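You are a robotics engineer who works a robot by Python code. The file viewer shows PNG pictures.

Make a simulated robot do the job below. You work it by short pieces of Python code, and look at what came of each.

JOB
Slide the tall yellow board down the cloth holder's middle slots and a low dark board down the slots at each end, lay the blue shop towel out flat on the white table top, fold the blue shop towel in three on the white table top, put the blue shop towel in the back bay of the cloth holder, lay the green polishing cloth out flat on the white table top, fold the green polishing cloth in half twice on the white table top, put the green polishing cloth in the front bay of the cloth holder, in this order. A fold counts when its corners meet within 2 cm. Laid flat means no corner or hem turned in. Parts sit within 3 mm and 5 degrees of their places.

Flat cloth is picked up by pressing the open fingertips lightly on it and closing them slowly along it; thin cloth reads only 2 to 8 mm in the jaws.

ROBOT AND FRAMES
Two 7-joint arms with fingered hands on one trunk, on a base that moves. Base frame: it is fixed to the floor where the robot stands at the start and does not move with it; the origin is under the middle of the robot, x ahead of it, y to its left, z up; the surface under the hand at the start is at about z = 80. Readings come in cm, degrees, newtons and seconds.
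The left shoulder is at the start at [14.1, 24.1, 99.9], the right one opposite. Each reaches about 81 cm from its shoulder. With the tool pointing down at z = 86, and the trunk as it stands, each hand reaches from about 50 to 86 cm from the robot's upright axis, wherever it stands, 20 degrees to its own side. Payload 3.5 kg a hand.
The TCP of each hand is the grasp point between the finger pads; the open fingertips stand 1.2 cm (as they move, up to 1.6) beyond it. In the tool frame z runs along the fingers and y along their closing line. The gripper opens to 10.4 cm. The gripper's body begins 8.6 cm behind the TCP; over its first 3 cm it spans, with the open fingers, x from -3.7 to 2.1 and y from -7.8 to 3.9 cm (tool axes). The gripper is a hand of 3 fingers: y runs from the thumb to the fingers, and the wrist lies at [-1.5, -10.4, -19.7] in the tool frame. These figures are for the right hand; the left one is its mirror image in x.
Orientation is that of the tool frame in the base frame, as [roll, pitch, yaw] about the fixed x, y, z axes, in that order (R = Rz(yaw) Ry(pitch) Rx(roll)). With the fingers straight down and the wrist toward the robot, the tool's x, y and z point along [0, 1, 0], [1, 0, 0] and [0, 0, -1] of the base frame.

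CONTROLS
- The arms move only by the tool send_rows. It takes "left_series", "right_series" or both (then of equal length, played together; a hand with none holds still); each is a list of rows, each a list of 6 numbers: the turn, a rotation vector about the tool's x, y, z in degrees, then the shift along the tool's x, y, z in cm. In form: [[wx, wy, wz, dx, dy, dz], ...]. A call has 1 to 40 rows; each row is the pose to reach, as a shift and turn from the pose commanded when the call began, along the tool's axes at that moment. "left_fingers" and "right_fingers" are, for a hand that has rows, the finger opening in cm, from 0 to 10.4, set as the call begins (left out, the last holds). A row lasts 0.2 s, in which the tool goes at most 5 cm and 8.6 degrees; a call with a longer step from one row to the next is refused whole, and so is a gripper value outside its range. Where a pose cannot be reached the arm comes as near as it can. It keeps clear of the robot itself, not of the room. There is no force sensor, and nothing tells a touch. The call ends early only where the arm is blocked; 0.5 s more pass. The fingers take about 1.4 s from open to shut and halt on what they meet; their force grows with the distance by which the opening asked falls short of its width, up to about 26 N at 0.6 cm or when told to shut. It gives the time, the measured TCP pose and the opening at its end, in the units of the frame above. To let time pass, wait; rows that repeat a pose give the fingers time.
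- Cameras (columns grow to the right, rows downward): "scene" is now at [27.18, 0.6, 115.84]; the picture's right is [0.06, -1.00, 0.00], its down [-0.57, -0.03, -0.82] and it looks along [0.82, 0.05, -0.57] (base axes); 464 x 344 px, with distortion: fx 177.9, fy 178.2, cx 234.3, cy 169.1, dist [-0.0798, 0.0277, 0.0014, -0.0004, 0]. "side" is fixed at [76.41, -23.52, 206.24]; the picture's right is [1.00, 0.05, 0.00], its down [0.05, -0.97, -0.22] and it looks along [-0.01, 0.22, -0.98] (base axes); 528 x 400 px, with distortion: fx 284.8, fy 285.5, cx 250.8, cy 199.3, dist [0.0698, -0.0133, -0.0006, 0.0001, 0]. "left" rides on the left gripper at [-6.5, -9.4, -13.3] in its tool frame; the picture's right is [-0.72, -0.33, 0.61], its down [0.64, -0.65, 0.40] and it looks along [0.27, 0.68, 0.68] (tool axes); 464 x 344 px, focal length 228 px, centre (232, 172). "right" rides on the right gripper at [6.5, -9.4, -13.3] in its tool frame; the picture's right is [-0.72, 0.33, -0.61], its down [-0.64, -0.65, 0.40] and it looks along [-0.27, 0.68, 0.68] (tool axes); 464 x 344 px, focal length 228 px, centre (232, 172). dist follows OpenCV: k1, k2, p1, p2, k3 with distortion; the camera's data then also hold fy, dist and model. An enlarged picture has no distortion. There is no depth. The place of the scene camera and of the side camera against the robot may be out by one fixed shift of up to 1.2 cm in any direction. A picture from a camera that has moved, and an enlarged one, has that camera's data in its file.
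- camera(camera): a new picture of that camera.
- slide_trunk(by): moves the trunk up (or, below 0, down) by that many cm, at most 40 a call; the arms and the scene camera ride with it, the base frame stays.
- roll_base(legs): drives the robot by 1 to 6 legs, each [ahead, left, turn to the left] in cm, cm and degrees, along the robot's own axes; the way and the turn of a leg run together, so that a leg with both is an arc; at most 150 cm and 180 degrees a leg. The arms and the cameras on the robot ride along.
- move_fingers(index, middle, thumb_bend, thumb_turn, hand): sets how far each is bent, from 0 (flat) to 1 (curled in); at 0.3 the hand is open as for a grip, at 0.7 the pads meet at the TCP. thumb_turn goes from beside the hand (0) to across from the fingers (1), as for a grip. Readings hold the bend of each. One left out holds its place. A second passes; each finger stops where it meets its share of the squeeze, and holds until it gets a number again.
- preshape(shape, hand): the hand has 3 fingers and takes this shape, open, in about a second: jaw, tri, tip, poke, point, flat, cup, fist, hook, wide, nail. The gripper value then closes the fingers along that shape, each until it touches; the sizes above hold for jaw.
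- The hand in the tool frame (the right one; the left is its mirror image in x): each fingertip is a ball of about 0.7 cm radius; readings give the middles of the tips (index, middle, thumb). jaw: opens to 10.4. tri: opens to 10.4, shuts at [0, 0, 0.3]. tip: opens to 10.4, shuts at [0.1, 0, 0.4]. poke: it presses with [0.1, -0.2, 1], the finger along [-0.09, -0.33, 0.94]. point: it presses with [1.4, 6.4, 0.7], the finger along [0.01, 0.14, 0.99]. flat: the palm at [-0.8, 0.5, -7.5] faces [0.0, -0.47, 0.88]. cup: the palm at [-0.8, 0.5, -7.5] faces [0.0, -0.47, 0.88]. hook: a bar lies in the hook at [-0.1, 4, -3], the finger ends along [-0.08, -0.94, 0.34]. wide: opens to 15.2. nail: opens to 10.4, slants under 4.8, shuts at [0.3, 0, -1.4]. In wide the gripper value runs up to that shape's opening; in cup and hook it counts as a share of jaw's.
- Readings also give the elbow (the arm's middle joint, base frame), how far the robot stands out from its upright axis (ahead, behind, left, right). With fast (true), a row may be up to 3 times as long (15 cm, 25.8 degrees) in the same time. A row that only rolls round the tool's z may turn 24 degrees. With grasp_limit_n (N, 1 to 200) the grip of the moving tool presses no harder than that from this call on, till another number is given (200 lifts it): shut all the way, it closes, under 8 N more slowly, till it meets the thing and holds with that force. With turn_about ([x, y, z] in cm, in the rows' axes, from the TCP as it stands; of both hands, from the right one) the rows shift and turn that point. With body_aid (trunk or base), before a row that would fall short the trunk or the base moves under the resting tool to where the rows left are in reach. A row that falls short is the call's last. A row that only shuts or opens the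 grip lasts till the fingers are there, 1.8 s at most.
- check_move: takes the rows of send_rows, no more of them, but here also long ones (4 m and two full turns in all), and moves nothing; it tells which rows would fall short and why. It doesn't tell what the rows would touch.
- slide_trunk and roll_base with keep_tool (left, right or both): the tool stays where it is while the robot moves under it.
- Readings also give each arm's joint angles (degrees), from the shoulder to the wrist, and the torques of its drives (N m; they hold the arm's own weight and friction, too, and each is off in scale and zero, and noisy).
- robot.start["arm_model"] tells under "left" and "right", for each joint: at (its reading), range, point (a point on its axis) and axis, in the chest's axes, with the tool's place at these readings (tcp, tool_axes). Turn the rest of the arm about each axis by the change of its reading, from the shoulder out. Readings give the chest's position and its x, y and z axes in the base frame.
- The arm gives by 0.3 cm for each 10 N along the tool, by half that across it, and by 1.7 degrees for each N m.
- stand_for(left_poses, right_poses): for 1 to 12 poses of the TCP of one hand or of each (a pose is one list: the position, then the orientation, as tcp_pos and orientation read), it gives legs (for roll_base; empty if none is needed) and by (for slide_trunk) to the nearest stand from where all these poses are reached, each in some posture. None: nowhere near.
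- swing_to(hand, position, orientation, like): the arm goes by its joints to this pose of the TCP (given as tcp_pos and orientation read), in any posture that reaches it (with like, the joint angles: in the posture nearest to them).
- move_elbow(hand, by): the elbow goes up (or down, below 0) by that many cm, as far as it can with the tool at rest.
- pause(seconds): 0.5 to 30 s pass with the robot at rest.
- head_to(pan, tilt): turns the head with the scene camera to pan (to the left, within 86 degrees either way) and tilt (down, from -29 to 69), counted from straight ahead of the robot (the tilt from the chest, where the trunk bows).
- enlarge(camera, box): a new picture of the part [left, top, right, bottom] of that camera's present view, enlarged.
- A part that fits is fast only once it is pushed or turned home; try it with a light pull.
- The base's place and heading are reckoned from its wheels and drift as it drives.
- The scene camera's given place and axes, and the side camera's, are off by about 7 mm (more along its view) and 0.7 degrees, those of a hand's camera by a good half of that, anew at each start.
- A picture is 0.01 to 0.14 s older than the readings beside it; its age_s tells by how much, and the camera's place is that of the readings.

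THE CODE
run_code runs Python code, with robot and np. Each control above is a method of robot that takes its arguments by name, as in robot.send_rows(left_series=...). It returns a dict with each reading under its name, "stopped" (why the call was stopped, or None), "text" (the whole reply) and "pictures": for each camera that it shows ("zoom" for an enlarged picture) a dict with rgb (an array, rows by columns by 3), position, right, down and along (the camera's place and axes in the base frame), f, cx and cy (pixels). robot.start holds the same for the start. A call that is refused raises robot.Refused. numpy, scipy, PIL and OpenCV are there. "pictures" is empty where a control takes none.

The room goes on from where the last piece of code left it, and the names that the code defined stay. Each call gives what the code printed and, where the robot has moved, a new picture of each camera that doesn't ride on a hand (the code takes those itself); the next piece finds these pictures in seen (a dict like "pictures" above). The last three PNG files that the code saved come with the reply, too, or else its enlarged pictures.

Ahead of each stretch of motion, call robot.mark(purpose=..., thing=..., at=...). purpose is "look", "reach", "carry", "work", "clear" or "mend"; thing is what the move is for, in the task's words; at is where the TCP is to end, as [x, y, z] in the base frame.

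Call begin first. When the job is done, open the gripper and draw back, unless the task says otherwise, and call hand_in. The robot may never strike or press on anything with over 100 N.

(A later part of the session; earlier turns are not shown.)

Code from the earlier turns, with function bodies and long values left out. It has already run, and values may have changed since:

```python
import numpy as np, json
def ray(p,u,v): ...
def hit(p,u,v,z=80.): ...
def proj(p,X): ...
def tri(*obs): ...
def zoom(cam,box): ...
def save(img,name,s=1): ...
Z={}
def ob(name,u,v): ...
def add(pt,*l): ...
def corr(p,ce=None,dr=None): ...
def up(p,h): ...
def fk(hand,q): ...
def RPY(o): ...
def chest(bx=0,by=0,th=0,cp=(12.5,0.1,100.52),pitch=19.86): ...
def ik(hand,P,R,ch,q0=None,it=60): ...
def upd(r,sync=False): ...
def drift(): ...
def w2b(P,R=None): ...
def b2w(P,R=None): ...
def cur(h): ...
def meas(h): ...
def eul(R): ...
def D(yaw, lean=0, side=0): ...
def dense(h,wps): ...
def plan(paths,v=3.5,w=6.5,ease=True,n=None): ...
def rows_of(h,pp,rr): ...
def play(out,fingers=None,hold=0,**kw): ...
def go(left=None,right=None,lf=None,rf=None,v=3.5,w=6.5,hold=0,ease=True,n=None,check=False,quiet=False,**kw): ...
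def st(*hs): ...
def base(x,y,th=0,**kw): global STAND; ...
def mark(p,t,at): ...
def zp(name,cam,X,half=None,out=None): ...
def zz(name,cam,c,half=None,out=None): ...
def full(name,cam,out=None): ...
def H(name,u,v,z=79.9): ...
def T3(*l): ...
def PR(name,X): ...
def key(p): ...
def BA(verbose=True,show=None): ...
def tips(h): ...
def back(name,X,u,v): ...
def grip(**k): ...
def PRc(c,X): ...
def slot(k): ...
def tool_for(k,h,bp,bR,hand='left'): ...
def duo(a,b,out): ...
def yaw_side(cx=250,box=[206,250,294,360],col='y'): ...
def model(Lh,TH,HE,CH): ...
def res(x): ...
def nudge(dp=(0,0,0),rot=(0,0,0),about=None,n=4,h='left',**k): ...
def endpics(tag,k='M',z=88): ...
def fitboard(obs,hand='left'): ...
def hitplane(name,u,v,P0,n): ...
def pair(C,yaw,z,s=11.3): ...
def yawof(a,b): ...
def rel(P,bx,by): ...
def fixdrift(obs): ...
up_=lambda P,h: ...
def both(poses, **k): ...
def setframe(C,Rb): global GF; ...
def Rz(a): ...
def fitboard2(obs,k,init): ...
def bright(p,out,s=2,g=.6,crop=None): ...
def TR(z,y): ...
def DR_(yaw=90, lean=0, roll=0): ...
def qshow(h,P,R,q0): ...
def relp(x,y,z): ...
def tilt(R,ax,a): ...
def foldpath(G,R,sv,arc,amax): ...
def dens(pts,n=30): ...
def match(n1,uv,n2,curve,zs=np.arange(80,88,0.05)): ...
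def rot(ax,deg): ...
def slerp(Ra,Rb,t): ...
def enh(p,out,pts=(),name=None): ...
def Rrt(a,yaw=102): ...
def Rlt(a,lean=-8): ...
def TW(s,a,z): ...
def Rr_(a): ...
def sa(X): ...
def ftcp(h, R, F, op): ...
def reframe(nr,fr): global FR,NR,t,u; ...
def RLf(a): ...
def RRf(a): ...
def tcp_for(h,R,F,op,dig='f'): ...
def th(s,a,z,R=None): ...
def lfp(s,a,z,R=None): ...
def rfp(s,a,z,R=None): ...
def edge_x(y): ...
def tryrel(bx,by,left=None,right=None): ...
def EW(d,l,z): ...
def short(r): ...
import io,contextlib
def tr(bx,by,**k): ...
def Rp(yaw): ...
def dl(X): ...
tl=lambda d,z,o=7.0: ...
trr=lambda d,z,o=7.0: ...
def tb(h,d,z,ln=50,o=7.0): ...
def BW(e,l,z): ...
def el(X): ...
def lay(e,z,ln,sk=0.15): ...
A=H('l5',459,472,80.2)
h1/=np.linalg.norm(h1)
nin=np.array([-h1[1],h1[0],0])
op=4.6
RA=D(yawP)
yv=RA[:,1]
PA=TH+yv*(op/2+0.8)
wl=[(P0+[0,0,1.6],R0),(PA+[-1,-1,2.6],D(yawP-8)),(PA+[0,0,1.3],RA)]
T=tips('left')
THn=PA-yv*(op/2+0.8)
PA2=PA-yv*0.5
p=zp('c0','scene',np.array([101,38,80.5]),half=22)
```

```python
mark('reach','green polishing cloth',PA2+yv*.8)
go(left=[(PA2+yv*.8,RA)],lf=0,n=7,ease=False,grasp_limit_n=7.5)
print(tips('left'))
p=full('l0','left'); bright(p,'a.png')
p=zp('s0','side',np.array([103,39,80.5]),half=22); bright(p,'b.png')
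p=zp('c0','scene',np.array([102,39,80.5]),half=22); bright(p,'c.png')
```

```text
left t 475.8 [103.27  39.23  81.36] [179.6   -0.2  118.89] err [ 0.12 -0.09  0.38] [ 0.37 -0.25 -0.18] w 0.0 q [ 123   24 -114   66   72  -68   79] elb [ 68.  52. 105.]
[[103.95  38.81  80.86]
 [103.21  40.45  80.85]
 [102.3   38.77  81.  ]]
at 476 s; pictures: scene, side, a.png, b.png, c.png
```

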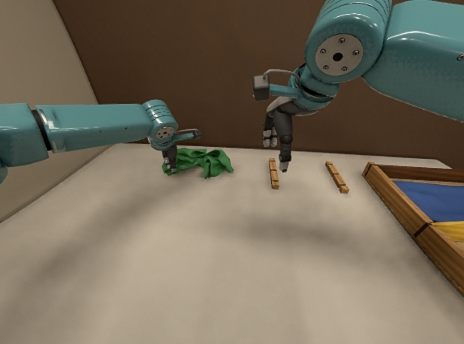

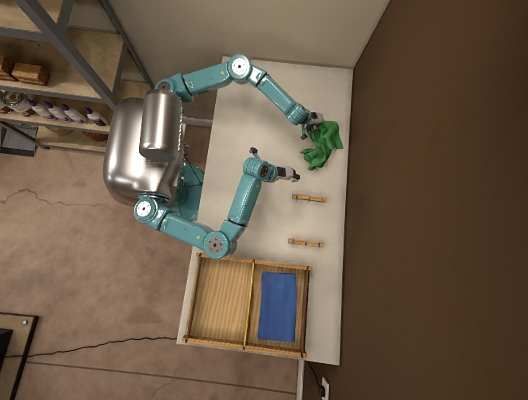

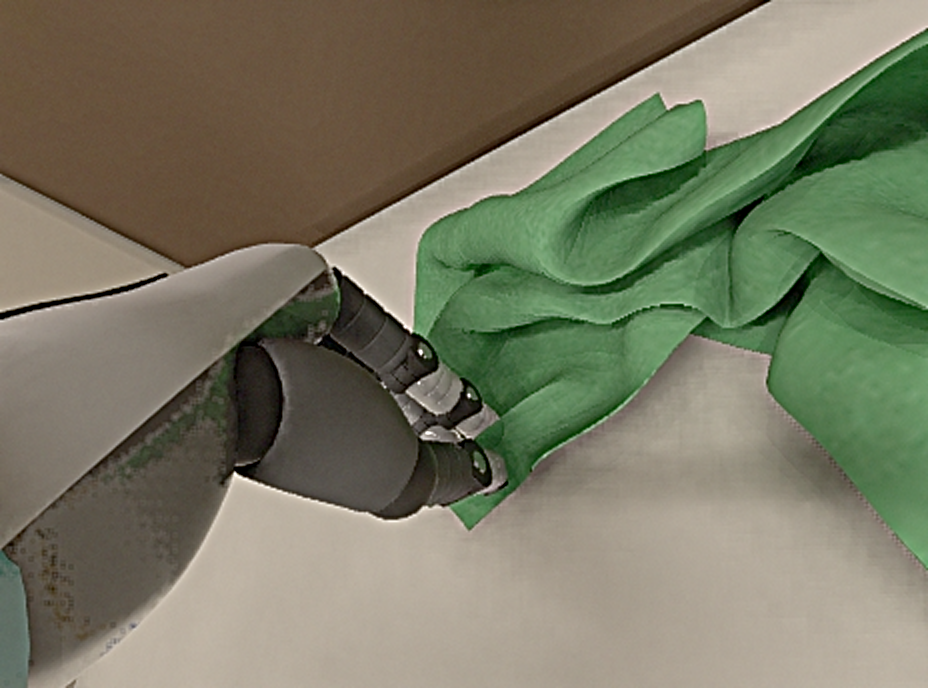

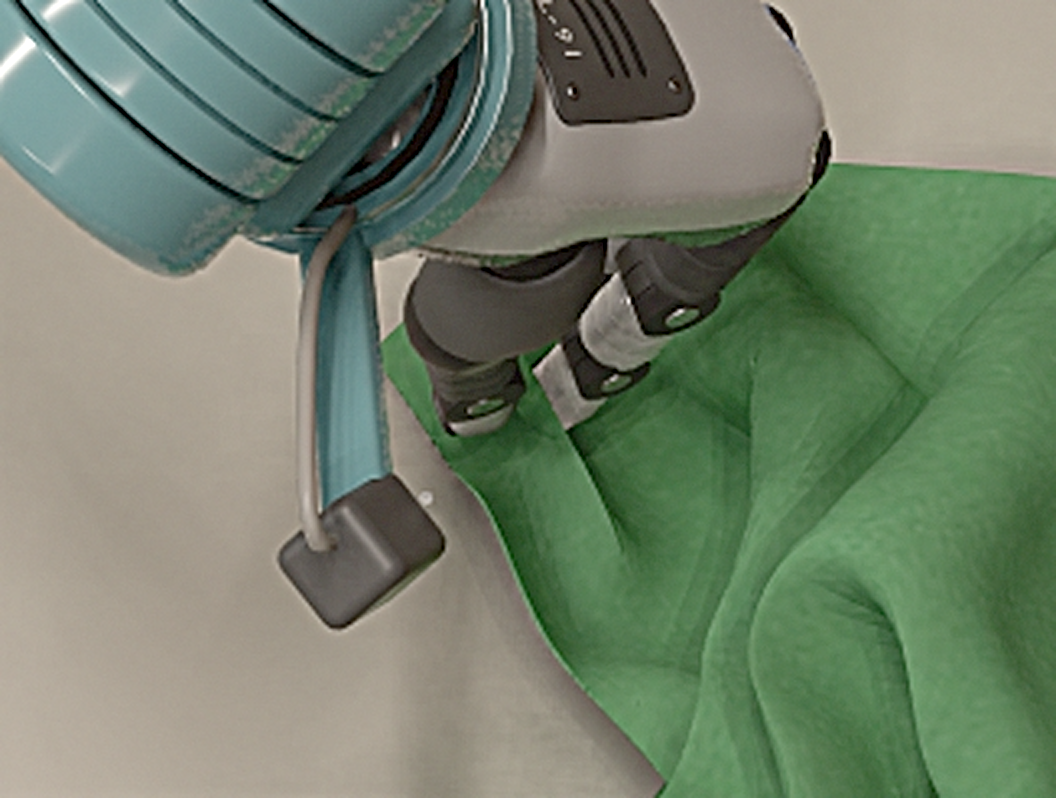

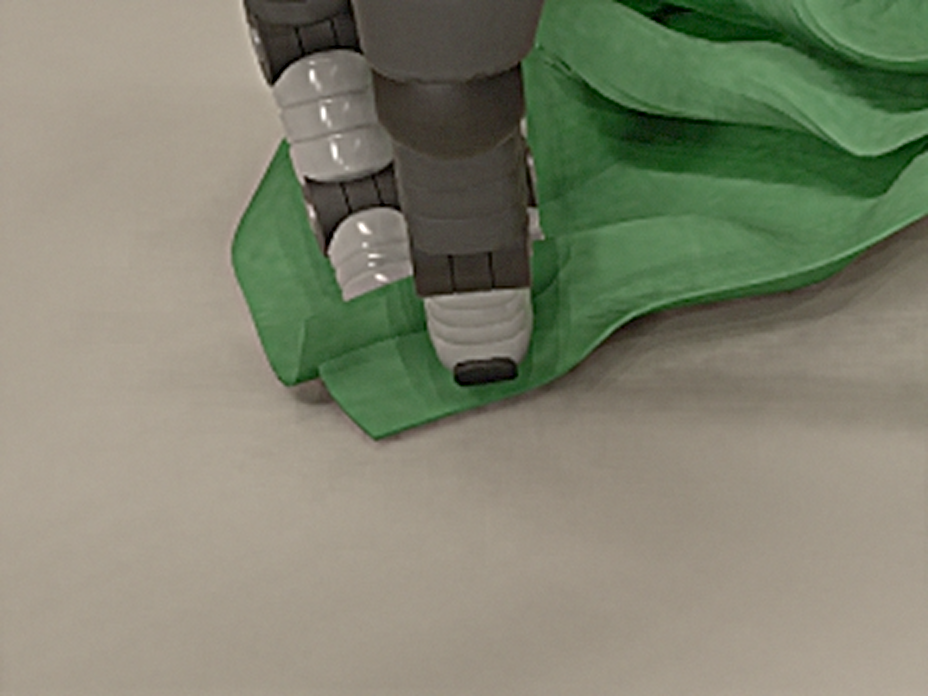

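```python
P0,R0=cur('left')
Rl=D(88,45)
path=[(P0+[-0.5,-1,5],slerp(R0,Rl,0.08)),(np.array([99,35,98.]),slerp(R0,Rl,0.45)),(np.array([93,32,114.]),slerp(R0,Rl,0.85)),(np.array([90,31,126.]),Rl)]
r=go(left=path,check=True)
print(r['text'][:300])
```

```text
check 17 every row is in reach
left fingertips at the last pose, as now bent (base frame): [[88.9, 32.5, 126.1], [89.0, 34.3, 126.0], [87.8, 33.2, 125.0]]
every row is in reach
left fingertips at the last pose, as now bent (base frame): [[88.9, 32.5, 126.1], [89.0, 34.3, 126.0], [87.8, 33.2, 125.0]]
at 476 s; pictures: scene, side
```

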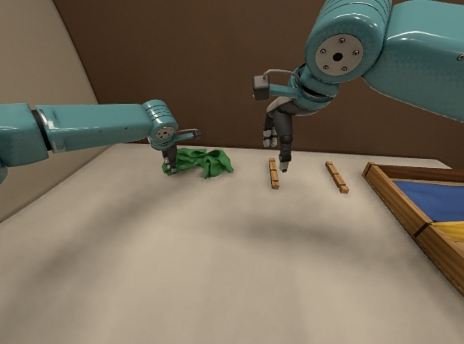

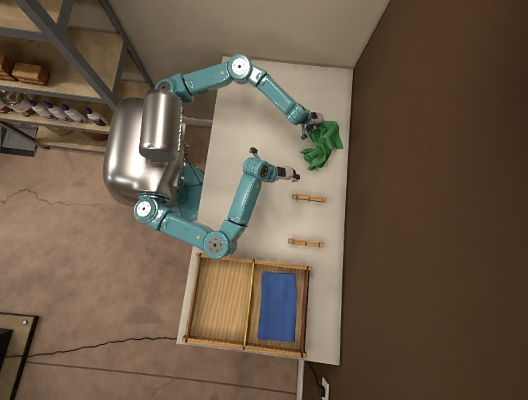

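```python
mark('work','green polishing cloth',path[-1][0])
grip(left=0,lim=15)
r=go(left=path,v=3.0)
print(r['stopped'])
p=full('l0','left'); bright(p,'a.png')
p=zp('s0','side',np.array([90,31,105]),half=45); bright(p,'b.png')
p=zp('c0','scene',np.array([90,31,103]),half=70); bright(p,'c.png')
```

```text
grip {'left': (0.0, [[-0.71, 0.27, 0.39], [1.09, 0.54, 0.52], [0.2, -1.07, 0.43]])}
left t 481.5 [ 90.11  31.06 126.21] [135.2   -0.2   88.19] err [0.11 0.06 0.21] [0.21 0.19 0.19] w 0.0 q [153  35 -80  96  58 -80  60] elb [ 59.  57. 118.]
None
at 485 s; pictures: scene, side, a.png, b.png, c.png
```

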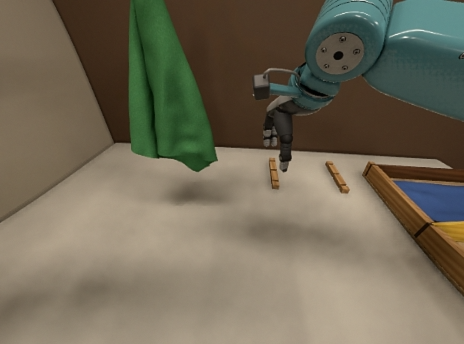

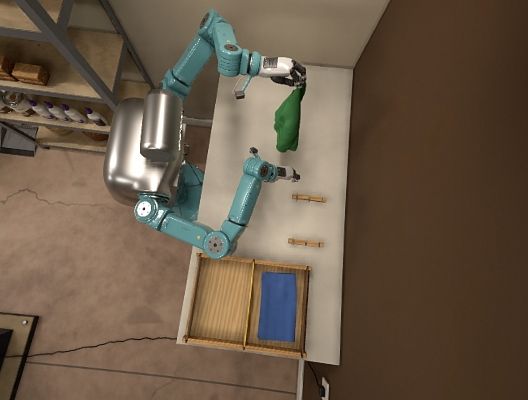

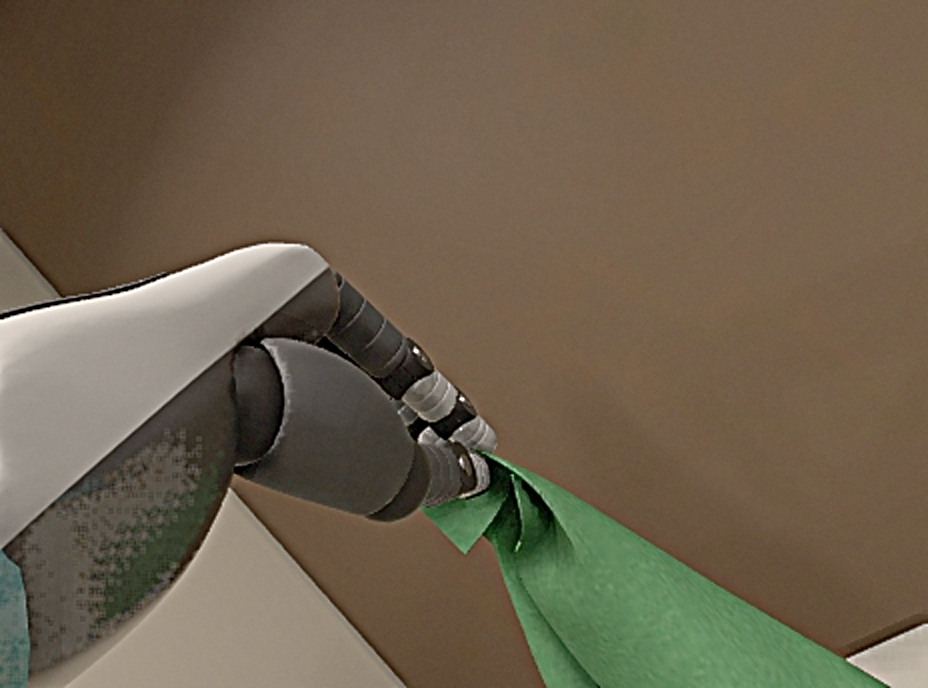

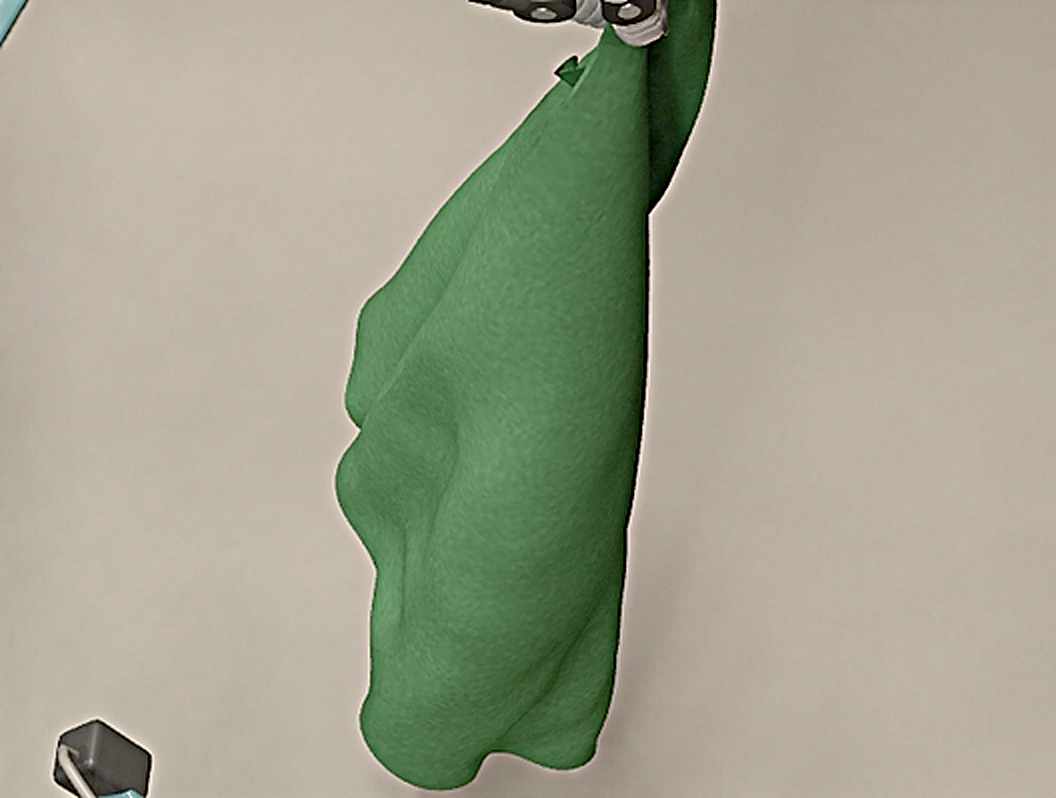

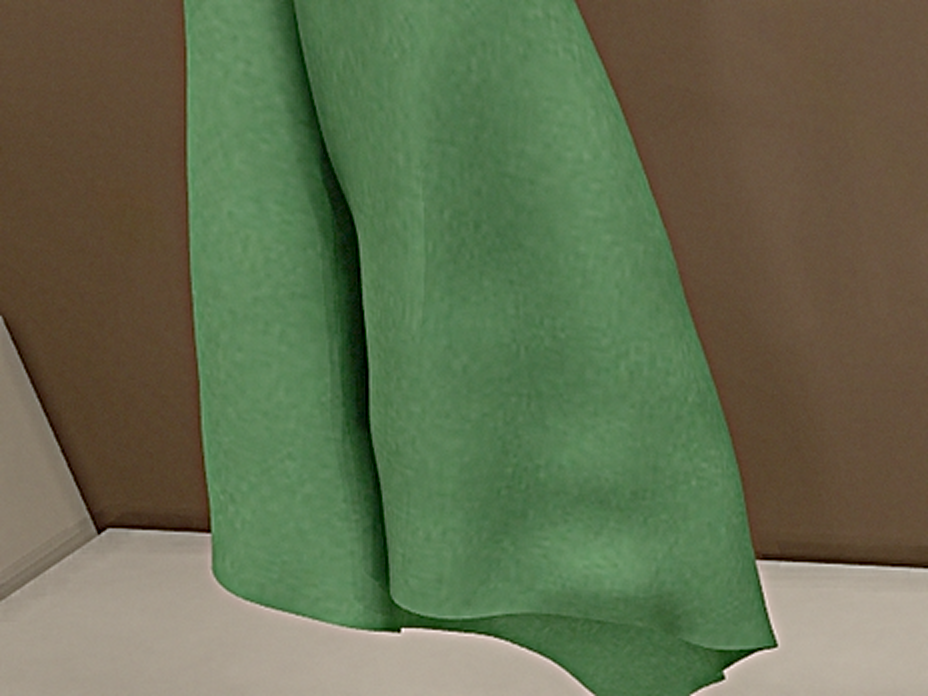

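```python
p=zp('c1','scene',np.array([90,29,93]),half=55); enh(p,'a.png')
p=zp('c2','scene',np.array([90,31,112]),half=60); enh(p,'b.png')
p=full('r0','right'); bright(p,'c.png')
```

```text
at 485 s; pictures: a.png, b.png, c.png
```

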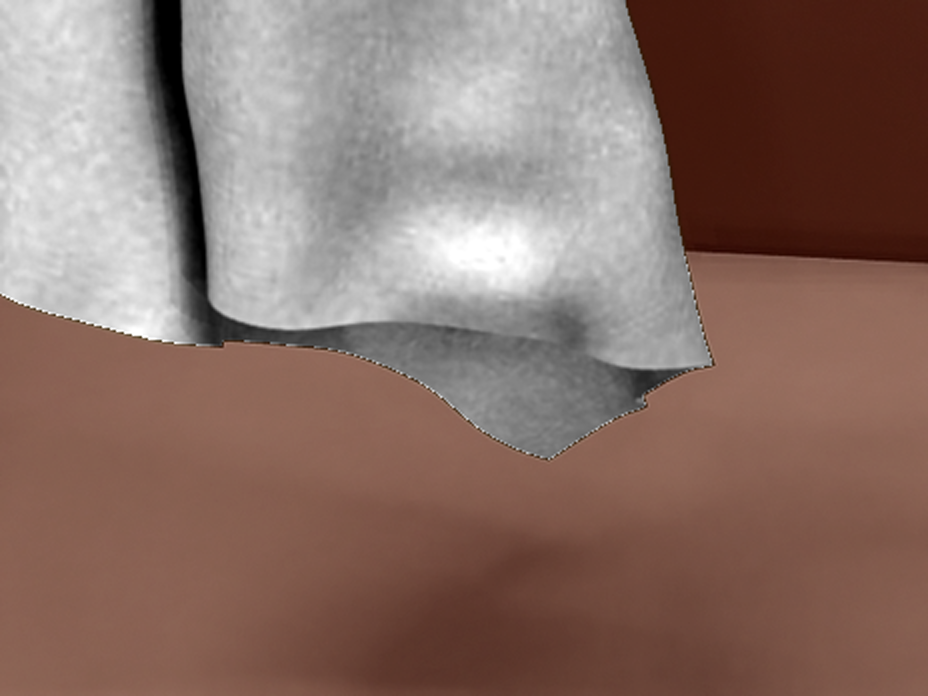

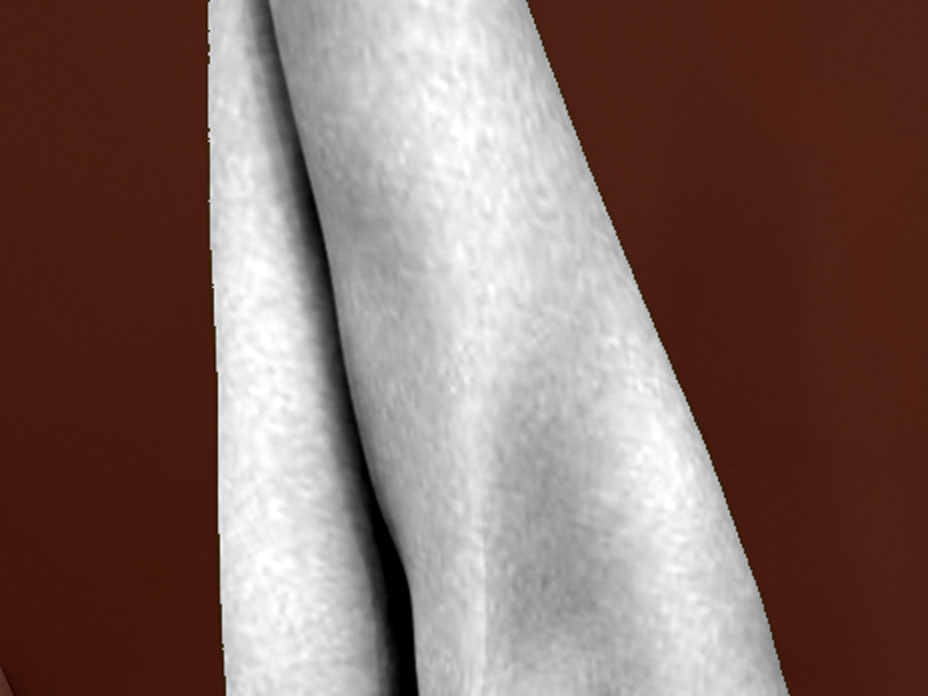

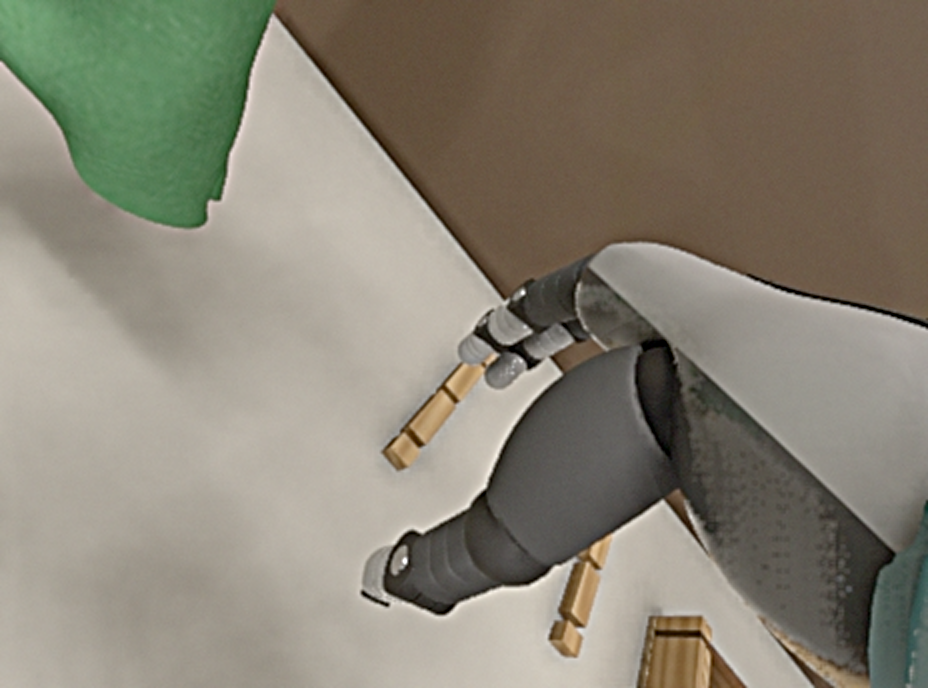

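```python
p=zp('s1','side',np.array([88,27,100]),half=30); enh(p,'a.png')
p=zp('l1','left',np.array([90,31,122]),half=70); enh(p,'b.png')
p=zp('r1','right',np.array([90,24,90]),half=70); enh(p,'c.png')
for nm,uv in (('C',(548,458)),('step',(222,345)),('R',(712,365))):
    for x in (84,88,92,96):
        a=H('c1',*uv,z=90); c=corr(Z['c1'])['position']; d=a-c; X=c+d*(x-c[0])/d[0]; print(nm,X.round(1),np.linalg.norm(X-[90,31,126]).round(1))
```

```text
C [84.  25.6 93.8] 33.2
C [88.  26.8 90.8] 35.5
C [92.  27.9 87.9] 38.3
C [96.  29.1 85. ] 41.5
step [84.  32.8 96.8] 29.9
step [88.  35.  94.3] 32.0
step [92.  37.1 91.8] 34.8
step [96.  39.3 89.3] 38.1
R [84.  21.5 96.5] 31.6
R [88.  22.1 94. ] 33.3
R [92.  22.6 91.4] 35.6
R [96.  23.2 88.9] 38.4
at 485 s; pictures: a.png, b.png, c.png
```

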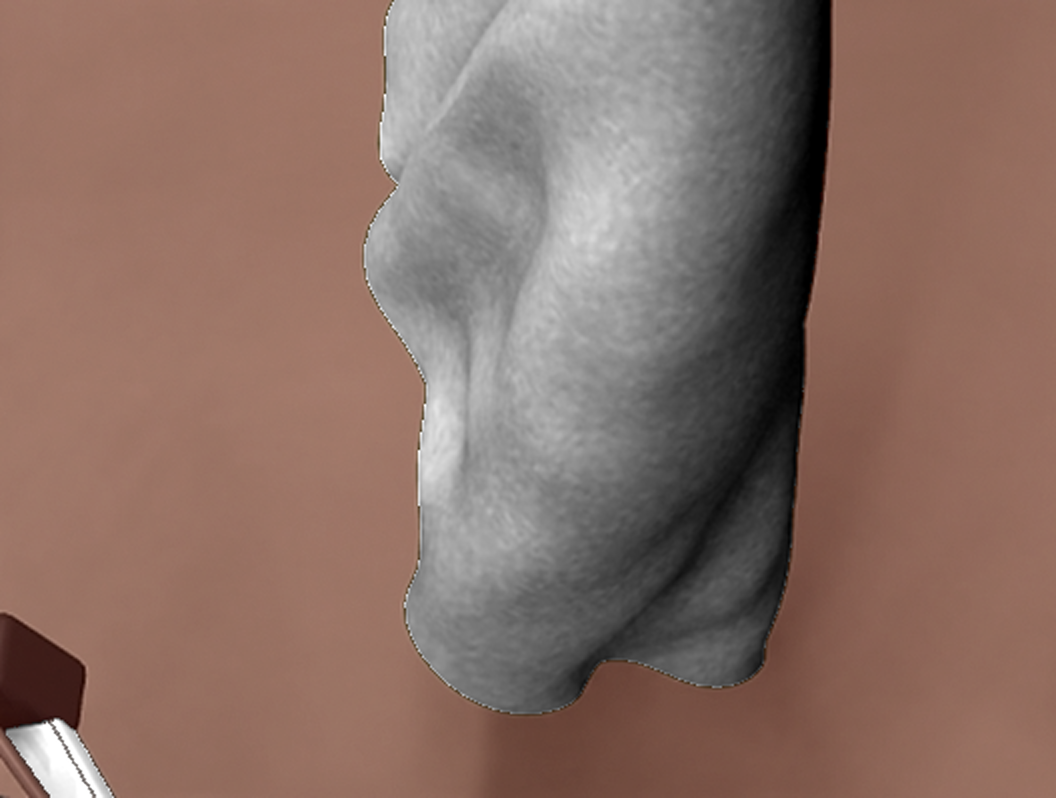

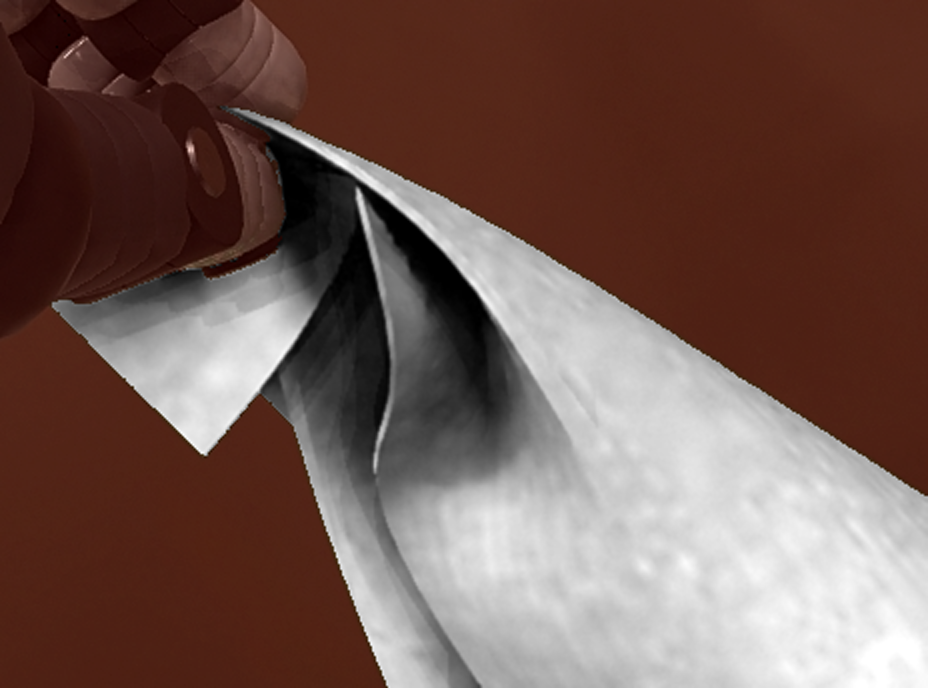

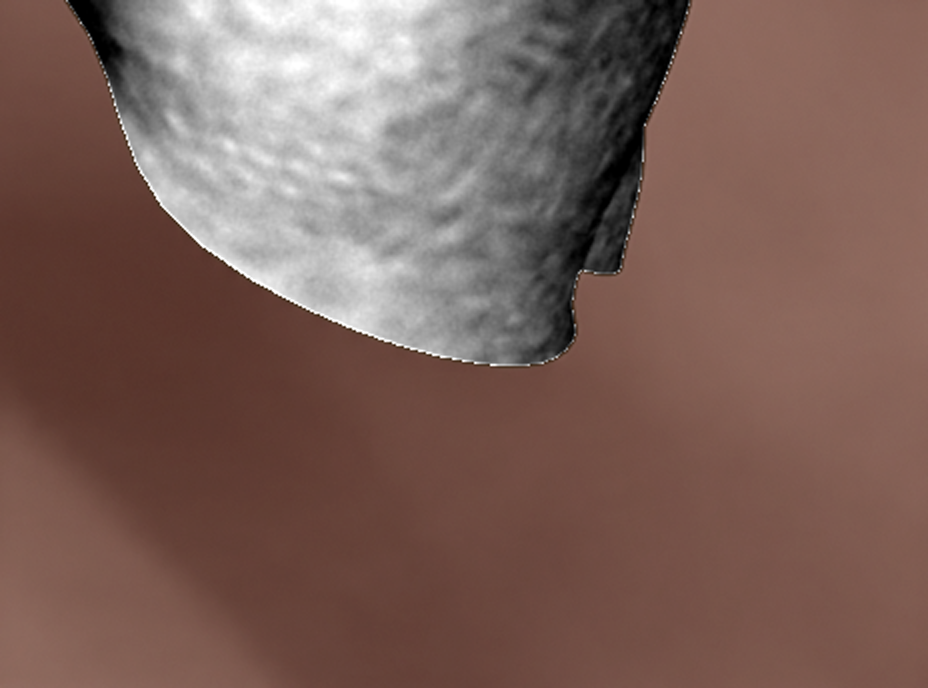

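```python
P0,R0=cur('left')
def chk(h,path):
    with contextlib.redirect_stdout(io.StringIO()): r=go(**{h:path},check=True)
    return r['text'].split('\n')[0][:230]
for az in (20,45,60,75):
  for el_ in (10,30,45):
    a=np.radians(az); e=np.radians(el_)
    R=TR([np.cos(a)*np.cos(e),np.sin(a)*np.cos(e),-np.sin(e)],[np.sin(a),-np.cos(a),0])
    print(az,el_,chk('left',[(np.array([88,38,128.]),R)]))
for az in (0,20,45,70,90):
  for el_ in (0,25):
    a=np.radians(az); e=np.radians(el_)
    R=TR([np.cos(a)*np.cos(e),np.sin(a)*np.cos(e),-np.sin(e)],[np.sin(a),-np.cos(a),0])
    print('R',az,el_,chk('right',[(np.array([85,30,101.]),R)]))
```

```text
20 10 every row is in reach
20 30 every row is in reach
20 45 every row is in reach
45 10 every row is in reach
45 30 every row is in reach
45 45 every row is in reach
60 10 every row is in reach
60 30 every row is in reach
60 45 every row is in reach
75 10 every row is in reach
75 30 every row is in reach
75 45 every row is in reach
R 0 0 right hand would fall short: row 16, 17, 18, 19, 20, 21, 22, 23 (row 16: joint 6, 7 at its end (1 is at the shoulder); short by 1.0 cm and 6.0 degrees; no clear posture reaches the last pose from here; it does with the base 0.0 cm
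R 0 25 right hand would fall short: row 17, 18, 19, 20, 21 (row 17: joint 6, 7 at its end (1 is at the shoulder); short by 1.1 cm and 7.0 degrees; no clear posture reaches the last pose from here; it does with the base 0.0 cm ahead and 1
R 20 0 every row is in reach
R 20 25 right hand would fall short: row 17, 18, 19 (row 17: joint 6, 7 at its end (1 is at the shoulder); short by 0.4 cm and 2.0 degrees; another posture of the arm reaches the last pose; with body_aid the robot looks for a place from w
R 45 0 every row is in reach
R 45 25 every row is in reach
R 70 0 every row is in reach
R 70 25 every row is in reach
R 90 0 every row is in reach
R 90 25 every row is in reach
at 485 s; pictures: scene, side
```

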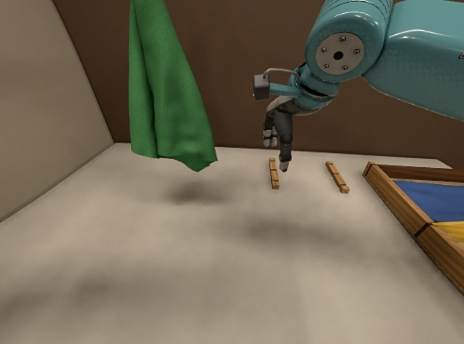

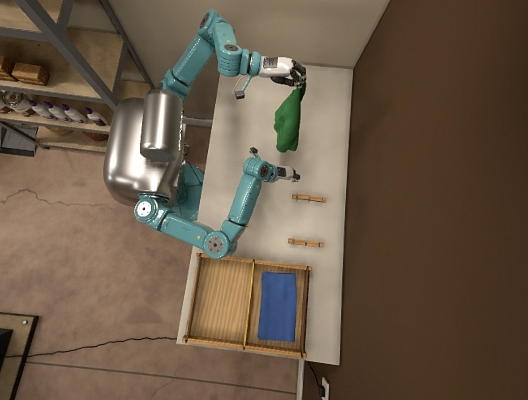

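```python
def AZ(az,el_,roll=0):
    a=np.radians(az); e=np.radians(el_)
    return TR([np.cos(a)*np.cos(e),np.sin(a)*np.cos(e),-np.sin(e)],[np.sin(a),-np.cos(a),0])@RPY([0,0,roll])
PL=np.array([89,36,127.]); RL=AZ(68,18)
print(chk('left',[(PL,RL)]))
mark('work','green polishing cloth',PL)
r=go(left=[(PL,RL)],w=6.0); print(r['stopped'])
p=full('l0','left'); bright(p,'a.png')
p=zp('s0','side',np.array([90,36,105]),half=45); enh(p,'b.png')
p=zp('c0','scene',np.array([89,36,100]),half=70); enh(p,'c.png')
```

```text
every row is in reach
left t 488.9 [ 89.16  36.07 127.05] [179.9  -72.    67.99] err [0.16 0.07 0.05] [-0.01 -0.03 -0.11] w 0.0 q [ 160   15  -95   74   58 -102   -7] elb [ 59.  47. 123.]
None
at 493 s; pictures: scene, side, a.png, b.png, c.png
```

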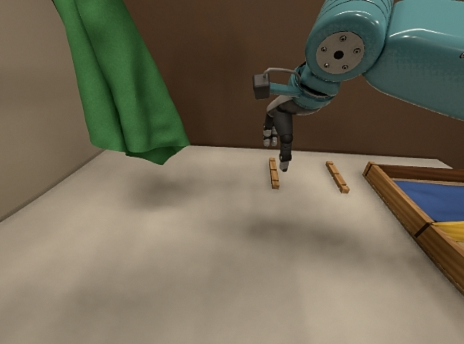

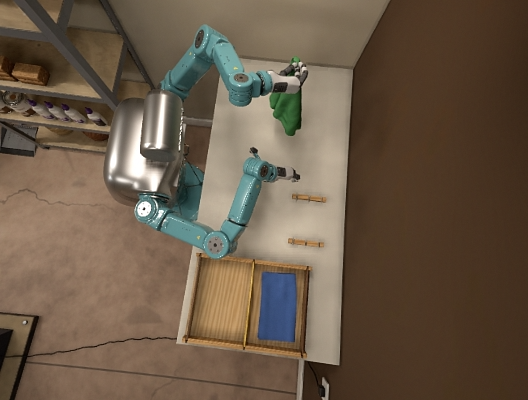

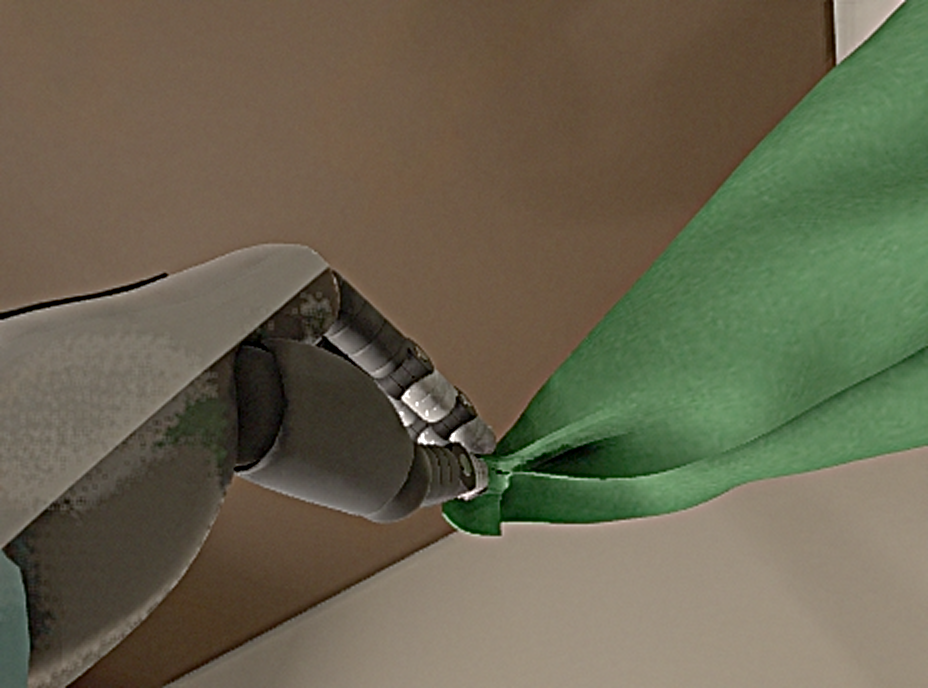

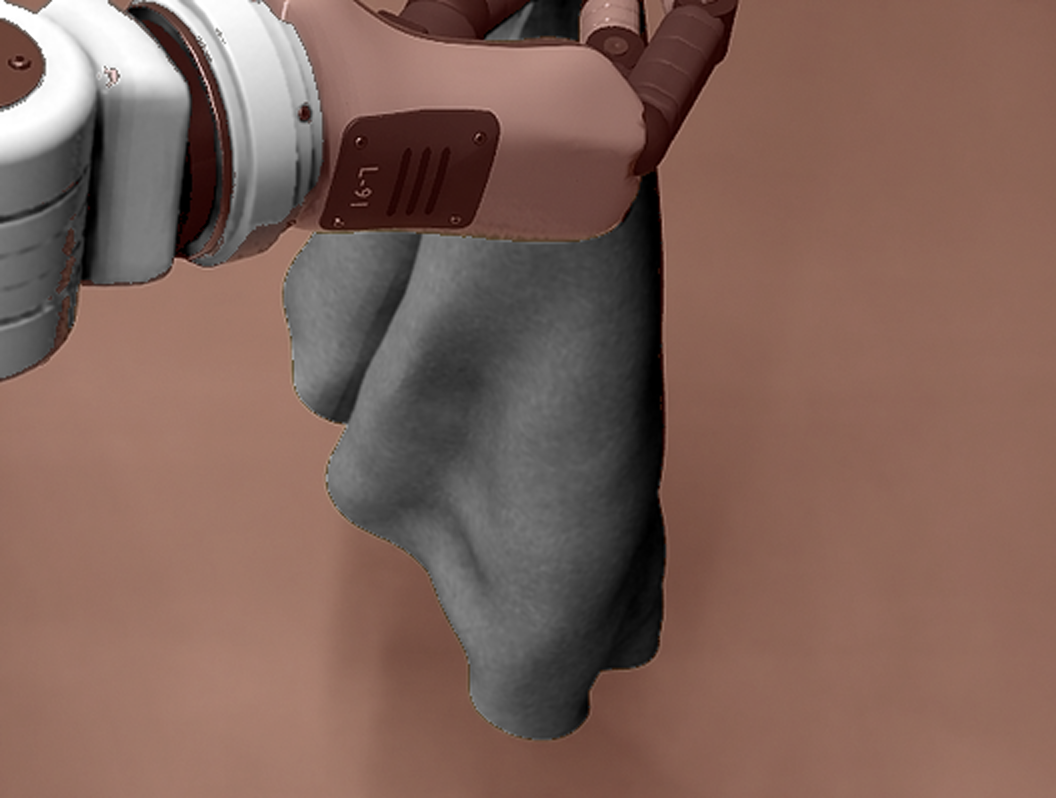

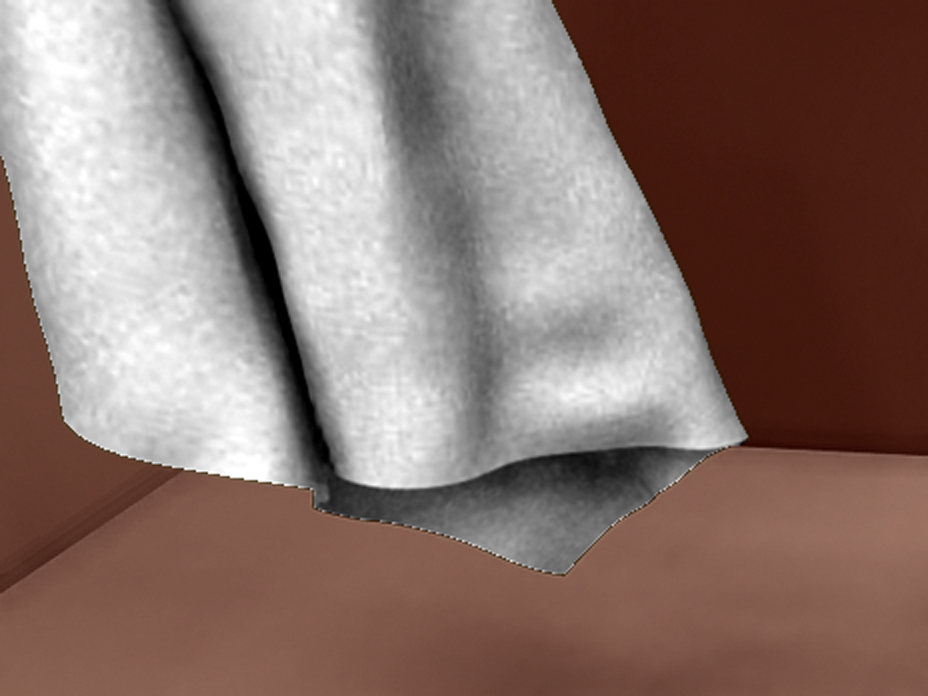

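```python
c=corr(Z['c0'])['position']; a=H('c0',335,465,z=97); print(a)
p=zp('c1','scene',a,half=22); enh(p,'a.png')
p=zp('c2','scene',np.array([87,37,108]),half=40); enh(p,'b.png')
p=full('r0','right'); bright(p,'c.png')
```

```text
[87.22 40.84 97.  ]
at 493 s; pictures: a.png, b.png, c.png
```

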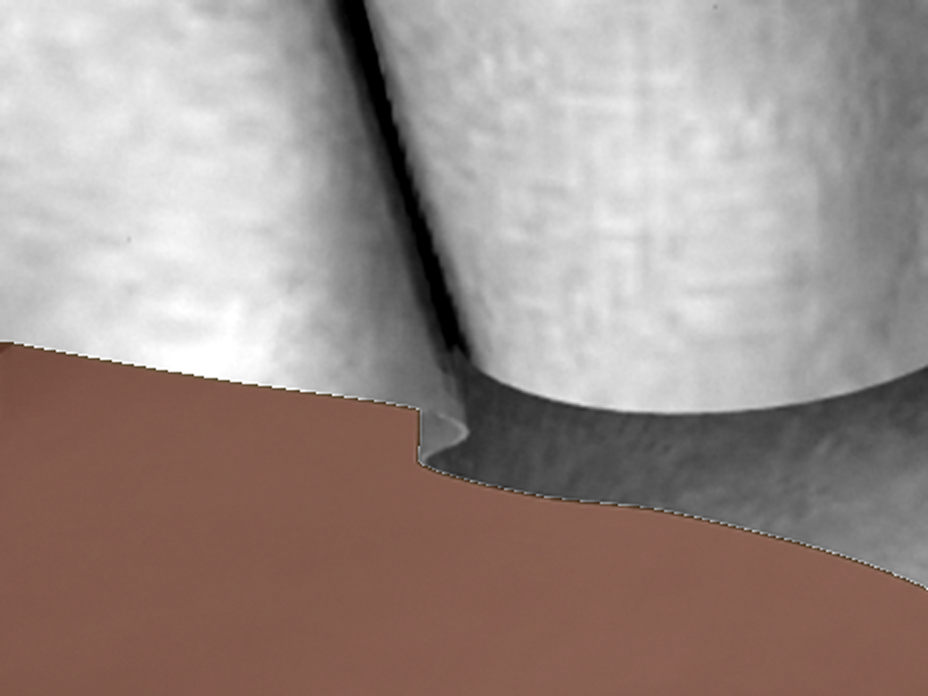

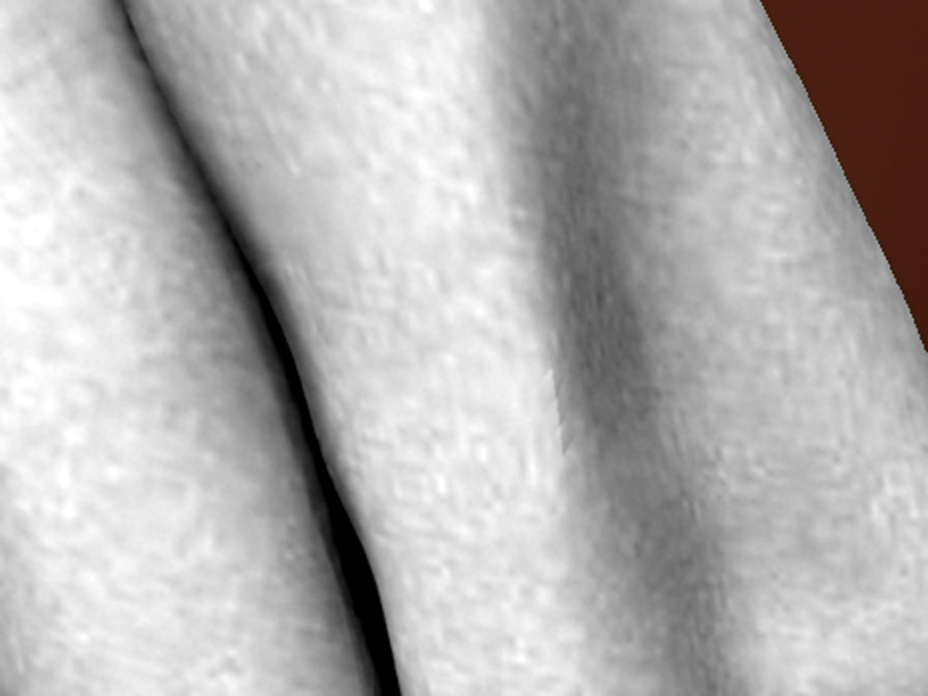

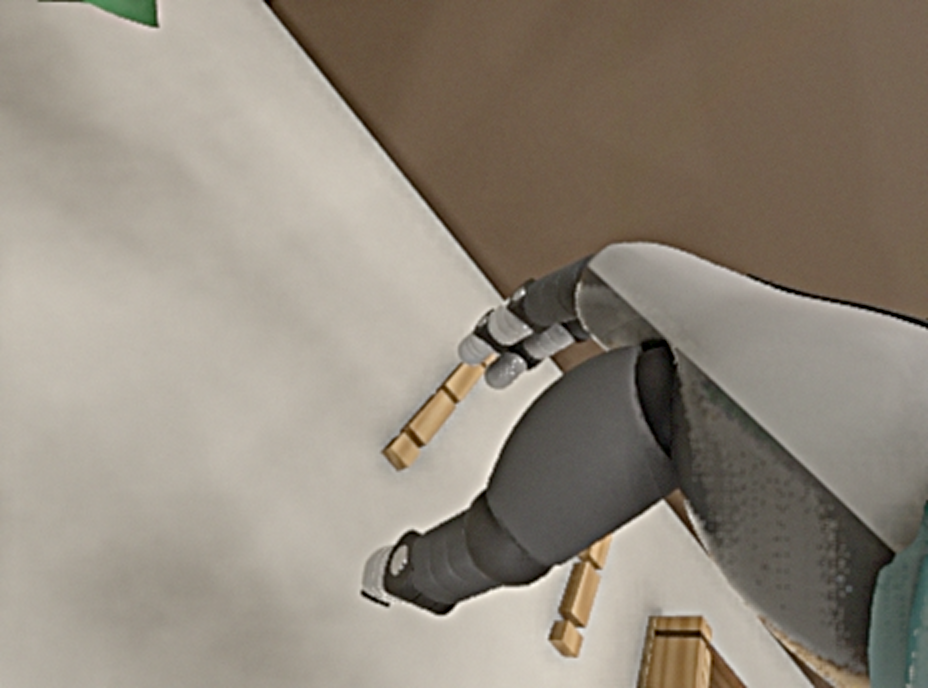

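```python
cs=[(335,470),(360,482),(400,488),(450,484),(490,468),(550,455),(620,447),(700,449),(745,440)]
sil=np.array([(345,430),(330,465),(328,485),(345,512),(380,530),(420,553),(440,590),(468,650),(470,690),(490,722),(540,740),(580,728),(590,700)],float)
from scipy.interpolate import interp1d
sl=interp1d(np.arange(len(sil)),sil,axis=0)(np.linspace(0,len(sil)-1,300))
for uv in cs:
    best=[]
    for z in np.arange(90,103,.1):
        X=H('c0',*uv,z=z); q=np.array(PR('s0',X)).ravel()[:2]; best.append((np.linalg.norm(sl-q,axis=1).min(),z,X))
    b=min(best,key=lambda t:t[0]); print(uv,round(b[0],1),b[2].round(1),np.linalg.norm(b[2]-PL).round(1))
print('C',T3(('c0',565,574),('r0',158,26)))
def UP(az,up):  # right hand from below, fingers on the left of the thumb
    a=np.radians(az); e=np.radians(up)
    return TR([np.cos(a)*np.cos(e),np.sin(a)*np.cos(e),np.sin(e)],[-np.sin(a),np.cos(a),0])
for az in (-30,0,20):
  for up in (25,45,60):
    print(az,up,chk('right',[(np.array([78,18,104.]),slerp(cur('right')[1],UP(az,up),.6)),(np.array([80,34,108.]),UP(az,up))]))
for P,R in (([86,34,140],AZ(68,5)),([84,30,142],AZ(60,0)),([86,26,142],AZ(68,0))):
    print(P,chk('left',[(np.array(P,float),R)]))
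```

```text
(335, 470) 9.1 [84.  38.5 98.6] 28.9
(360, 482) 0.2 [84.  37.9 98.2] 29.3
(400, 488) 0.2 [83.7 36.6 98.2] 29.3
(450, 484) 0.0 [84.4 35.4 98. ] 29.4
(490, 468) 0.4 [85.7 34.9 97.8] 29.4
(550, 455) 0.4 [87.4 33.7 97.4] 29.7
(620, 447) 1.0 [88.4 31.8 97.2] 30.1
(700, 449) 0.4 [89.1 29.3 96.8] 30.9
(745, 440) 0.3 [90.8 28.3 96.3] 31.7
C (array([111.74,  47.2 ,  76.07]), [0.09190730475273019, 0.09190730475276596])
-30 25 right hand would fall short: row 22, 23 (row 22: joint 2 at its end (1 is at the shoulder); short by 0.4 cm and 1.0 degrees; the last pose is in reach with the trunk moved by 5.0 cm; with body_aid the robot looks for a place from 
-30 45 right hand would fall short: row 20, 21, 22, 23, 24, 25 (row 20: joint 2, 6 at its end (1 is at the shoulder); short by 1.9 cm and 6.0 degrees; another posture of the arm reaches the last pose; with body_aid the robot looks for a 
-30 60 right hand would fall short: row 19, 20, 21, 22, 23, 24, 25, 26, 27, 28, 29 (row 19: joint 2, 6 at its end (1 is at the shoulder); short by 1.6 cm and 8.0 degrees; another posture of the arm reaches the last pose; with body_aid th
0 25 every row is in reach
0 45 every row is in reach
0 60 right hand would fall short: row 20, 21, 22, 23, 24, 25, 26, 27, 28, 29, 30 (row 20: the arm would meet the robot's body; short by 1.2 cm and 6.0 degrees; another posture of the arm reaches the last pose; with body_aid the robot l
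20 25 every row is in reach
20 45 every row is in reach
20 60 right hand would fall short: row 19, 20, 21, 22, 23, 24, 25, 26, 27, 28, 29, 30 (row 19: the arm would meet the robot's body; short by 0.8 cm and 4.0 degrees; another posture of the arm reaches the last pose; with body_aid the rob
[86, 34, 140] every row is in reach
[84, 30, 142] every row is in reach
[86, 26, 142] left hand would fall short: row 7 (row 7: the arm is stretched; short by 1.9 cm and 2.0 degrees; the last pose is in reach with the trunk moved by 15.0 cm; with body_aid the robot looks for a place from which the rows are in reach
at 493 s; pictures: scene, side
```

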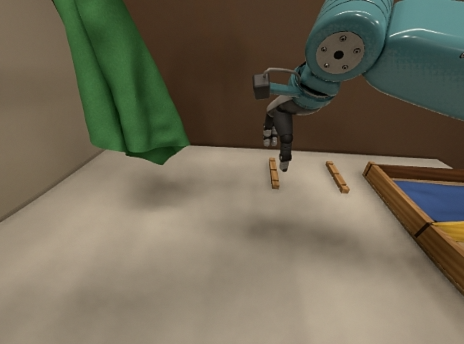

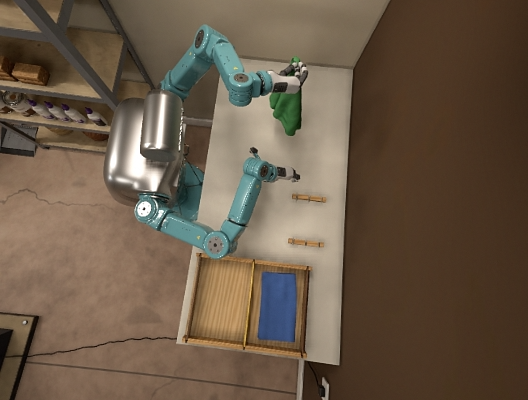

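```python
PL=np.array([91,33,138.]); RL=AZ(68,5)
RB=UP(25,42); Bg=np.array([87.5,36.8,109.5]); PB=Bg-7*RB[:,2]
P0,R0=cur('right')
mid=(np.array([82,22,101.]),slerp(R0,RB,.62))
print(chk('right',[mid,(PB,RB)]),chk('left',[(PL,RL)]))
mark('reach','green polishing cloth',PB)
r=go(left=[(PL,RL)],right=[mid],rf=4.0,w=7); print(r['stopped'])
p=full('r0','right'); bright(p,'a.png')
```

```text
every row is in reach every row is in reach
left t 497.5 [ 91.08  33.05 138.1 ] [-178.6   -85.2    66.69] err [0.08 0.05 0.1 ] [0.23 0.03 0.08] w 0.0 q [162  -5 -92  35  47 -89 -33] elb [ 58.  37. 124.]
right t 497.5 [ 81.78  22.06 100.93] [94.8  56.5  85.49] err [-0.22  0.06 -0.07] [-0.26 -0.05 -0.05] w 3.95 q [ 136    4 -115  129   -5 -101   62] elb [ 67.  -5. 112.]
None
at 498 s; pictures: scene, side, a.png
```

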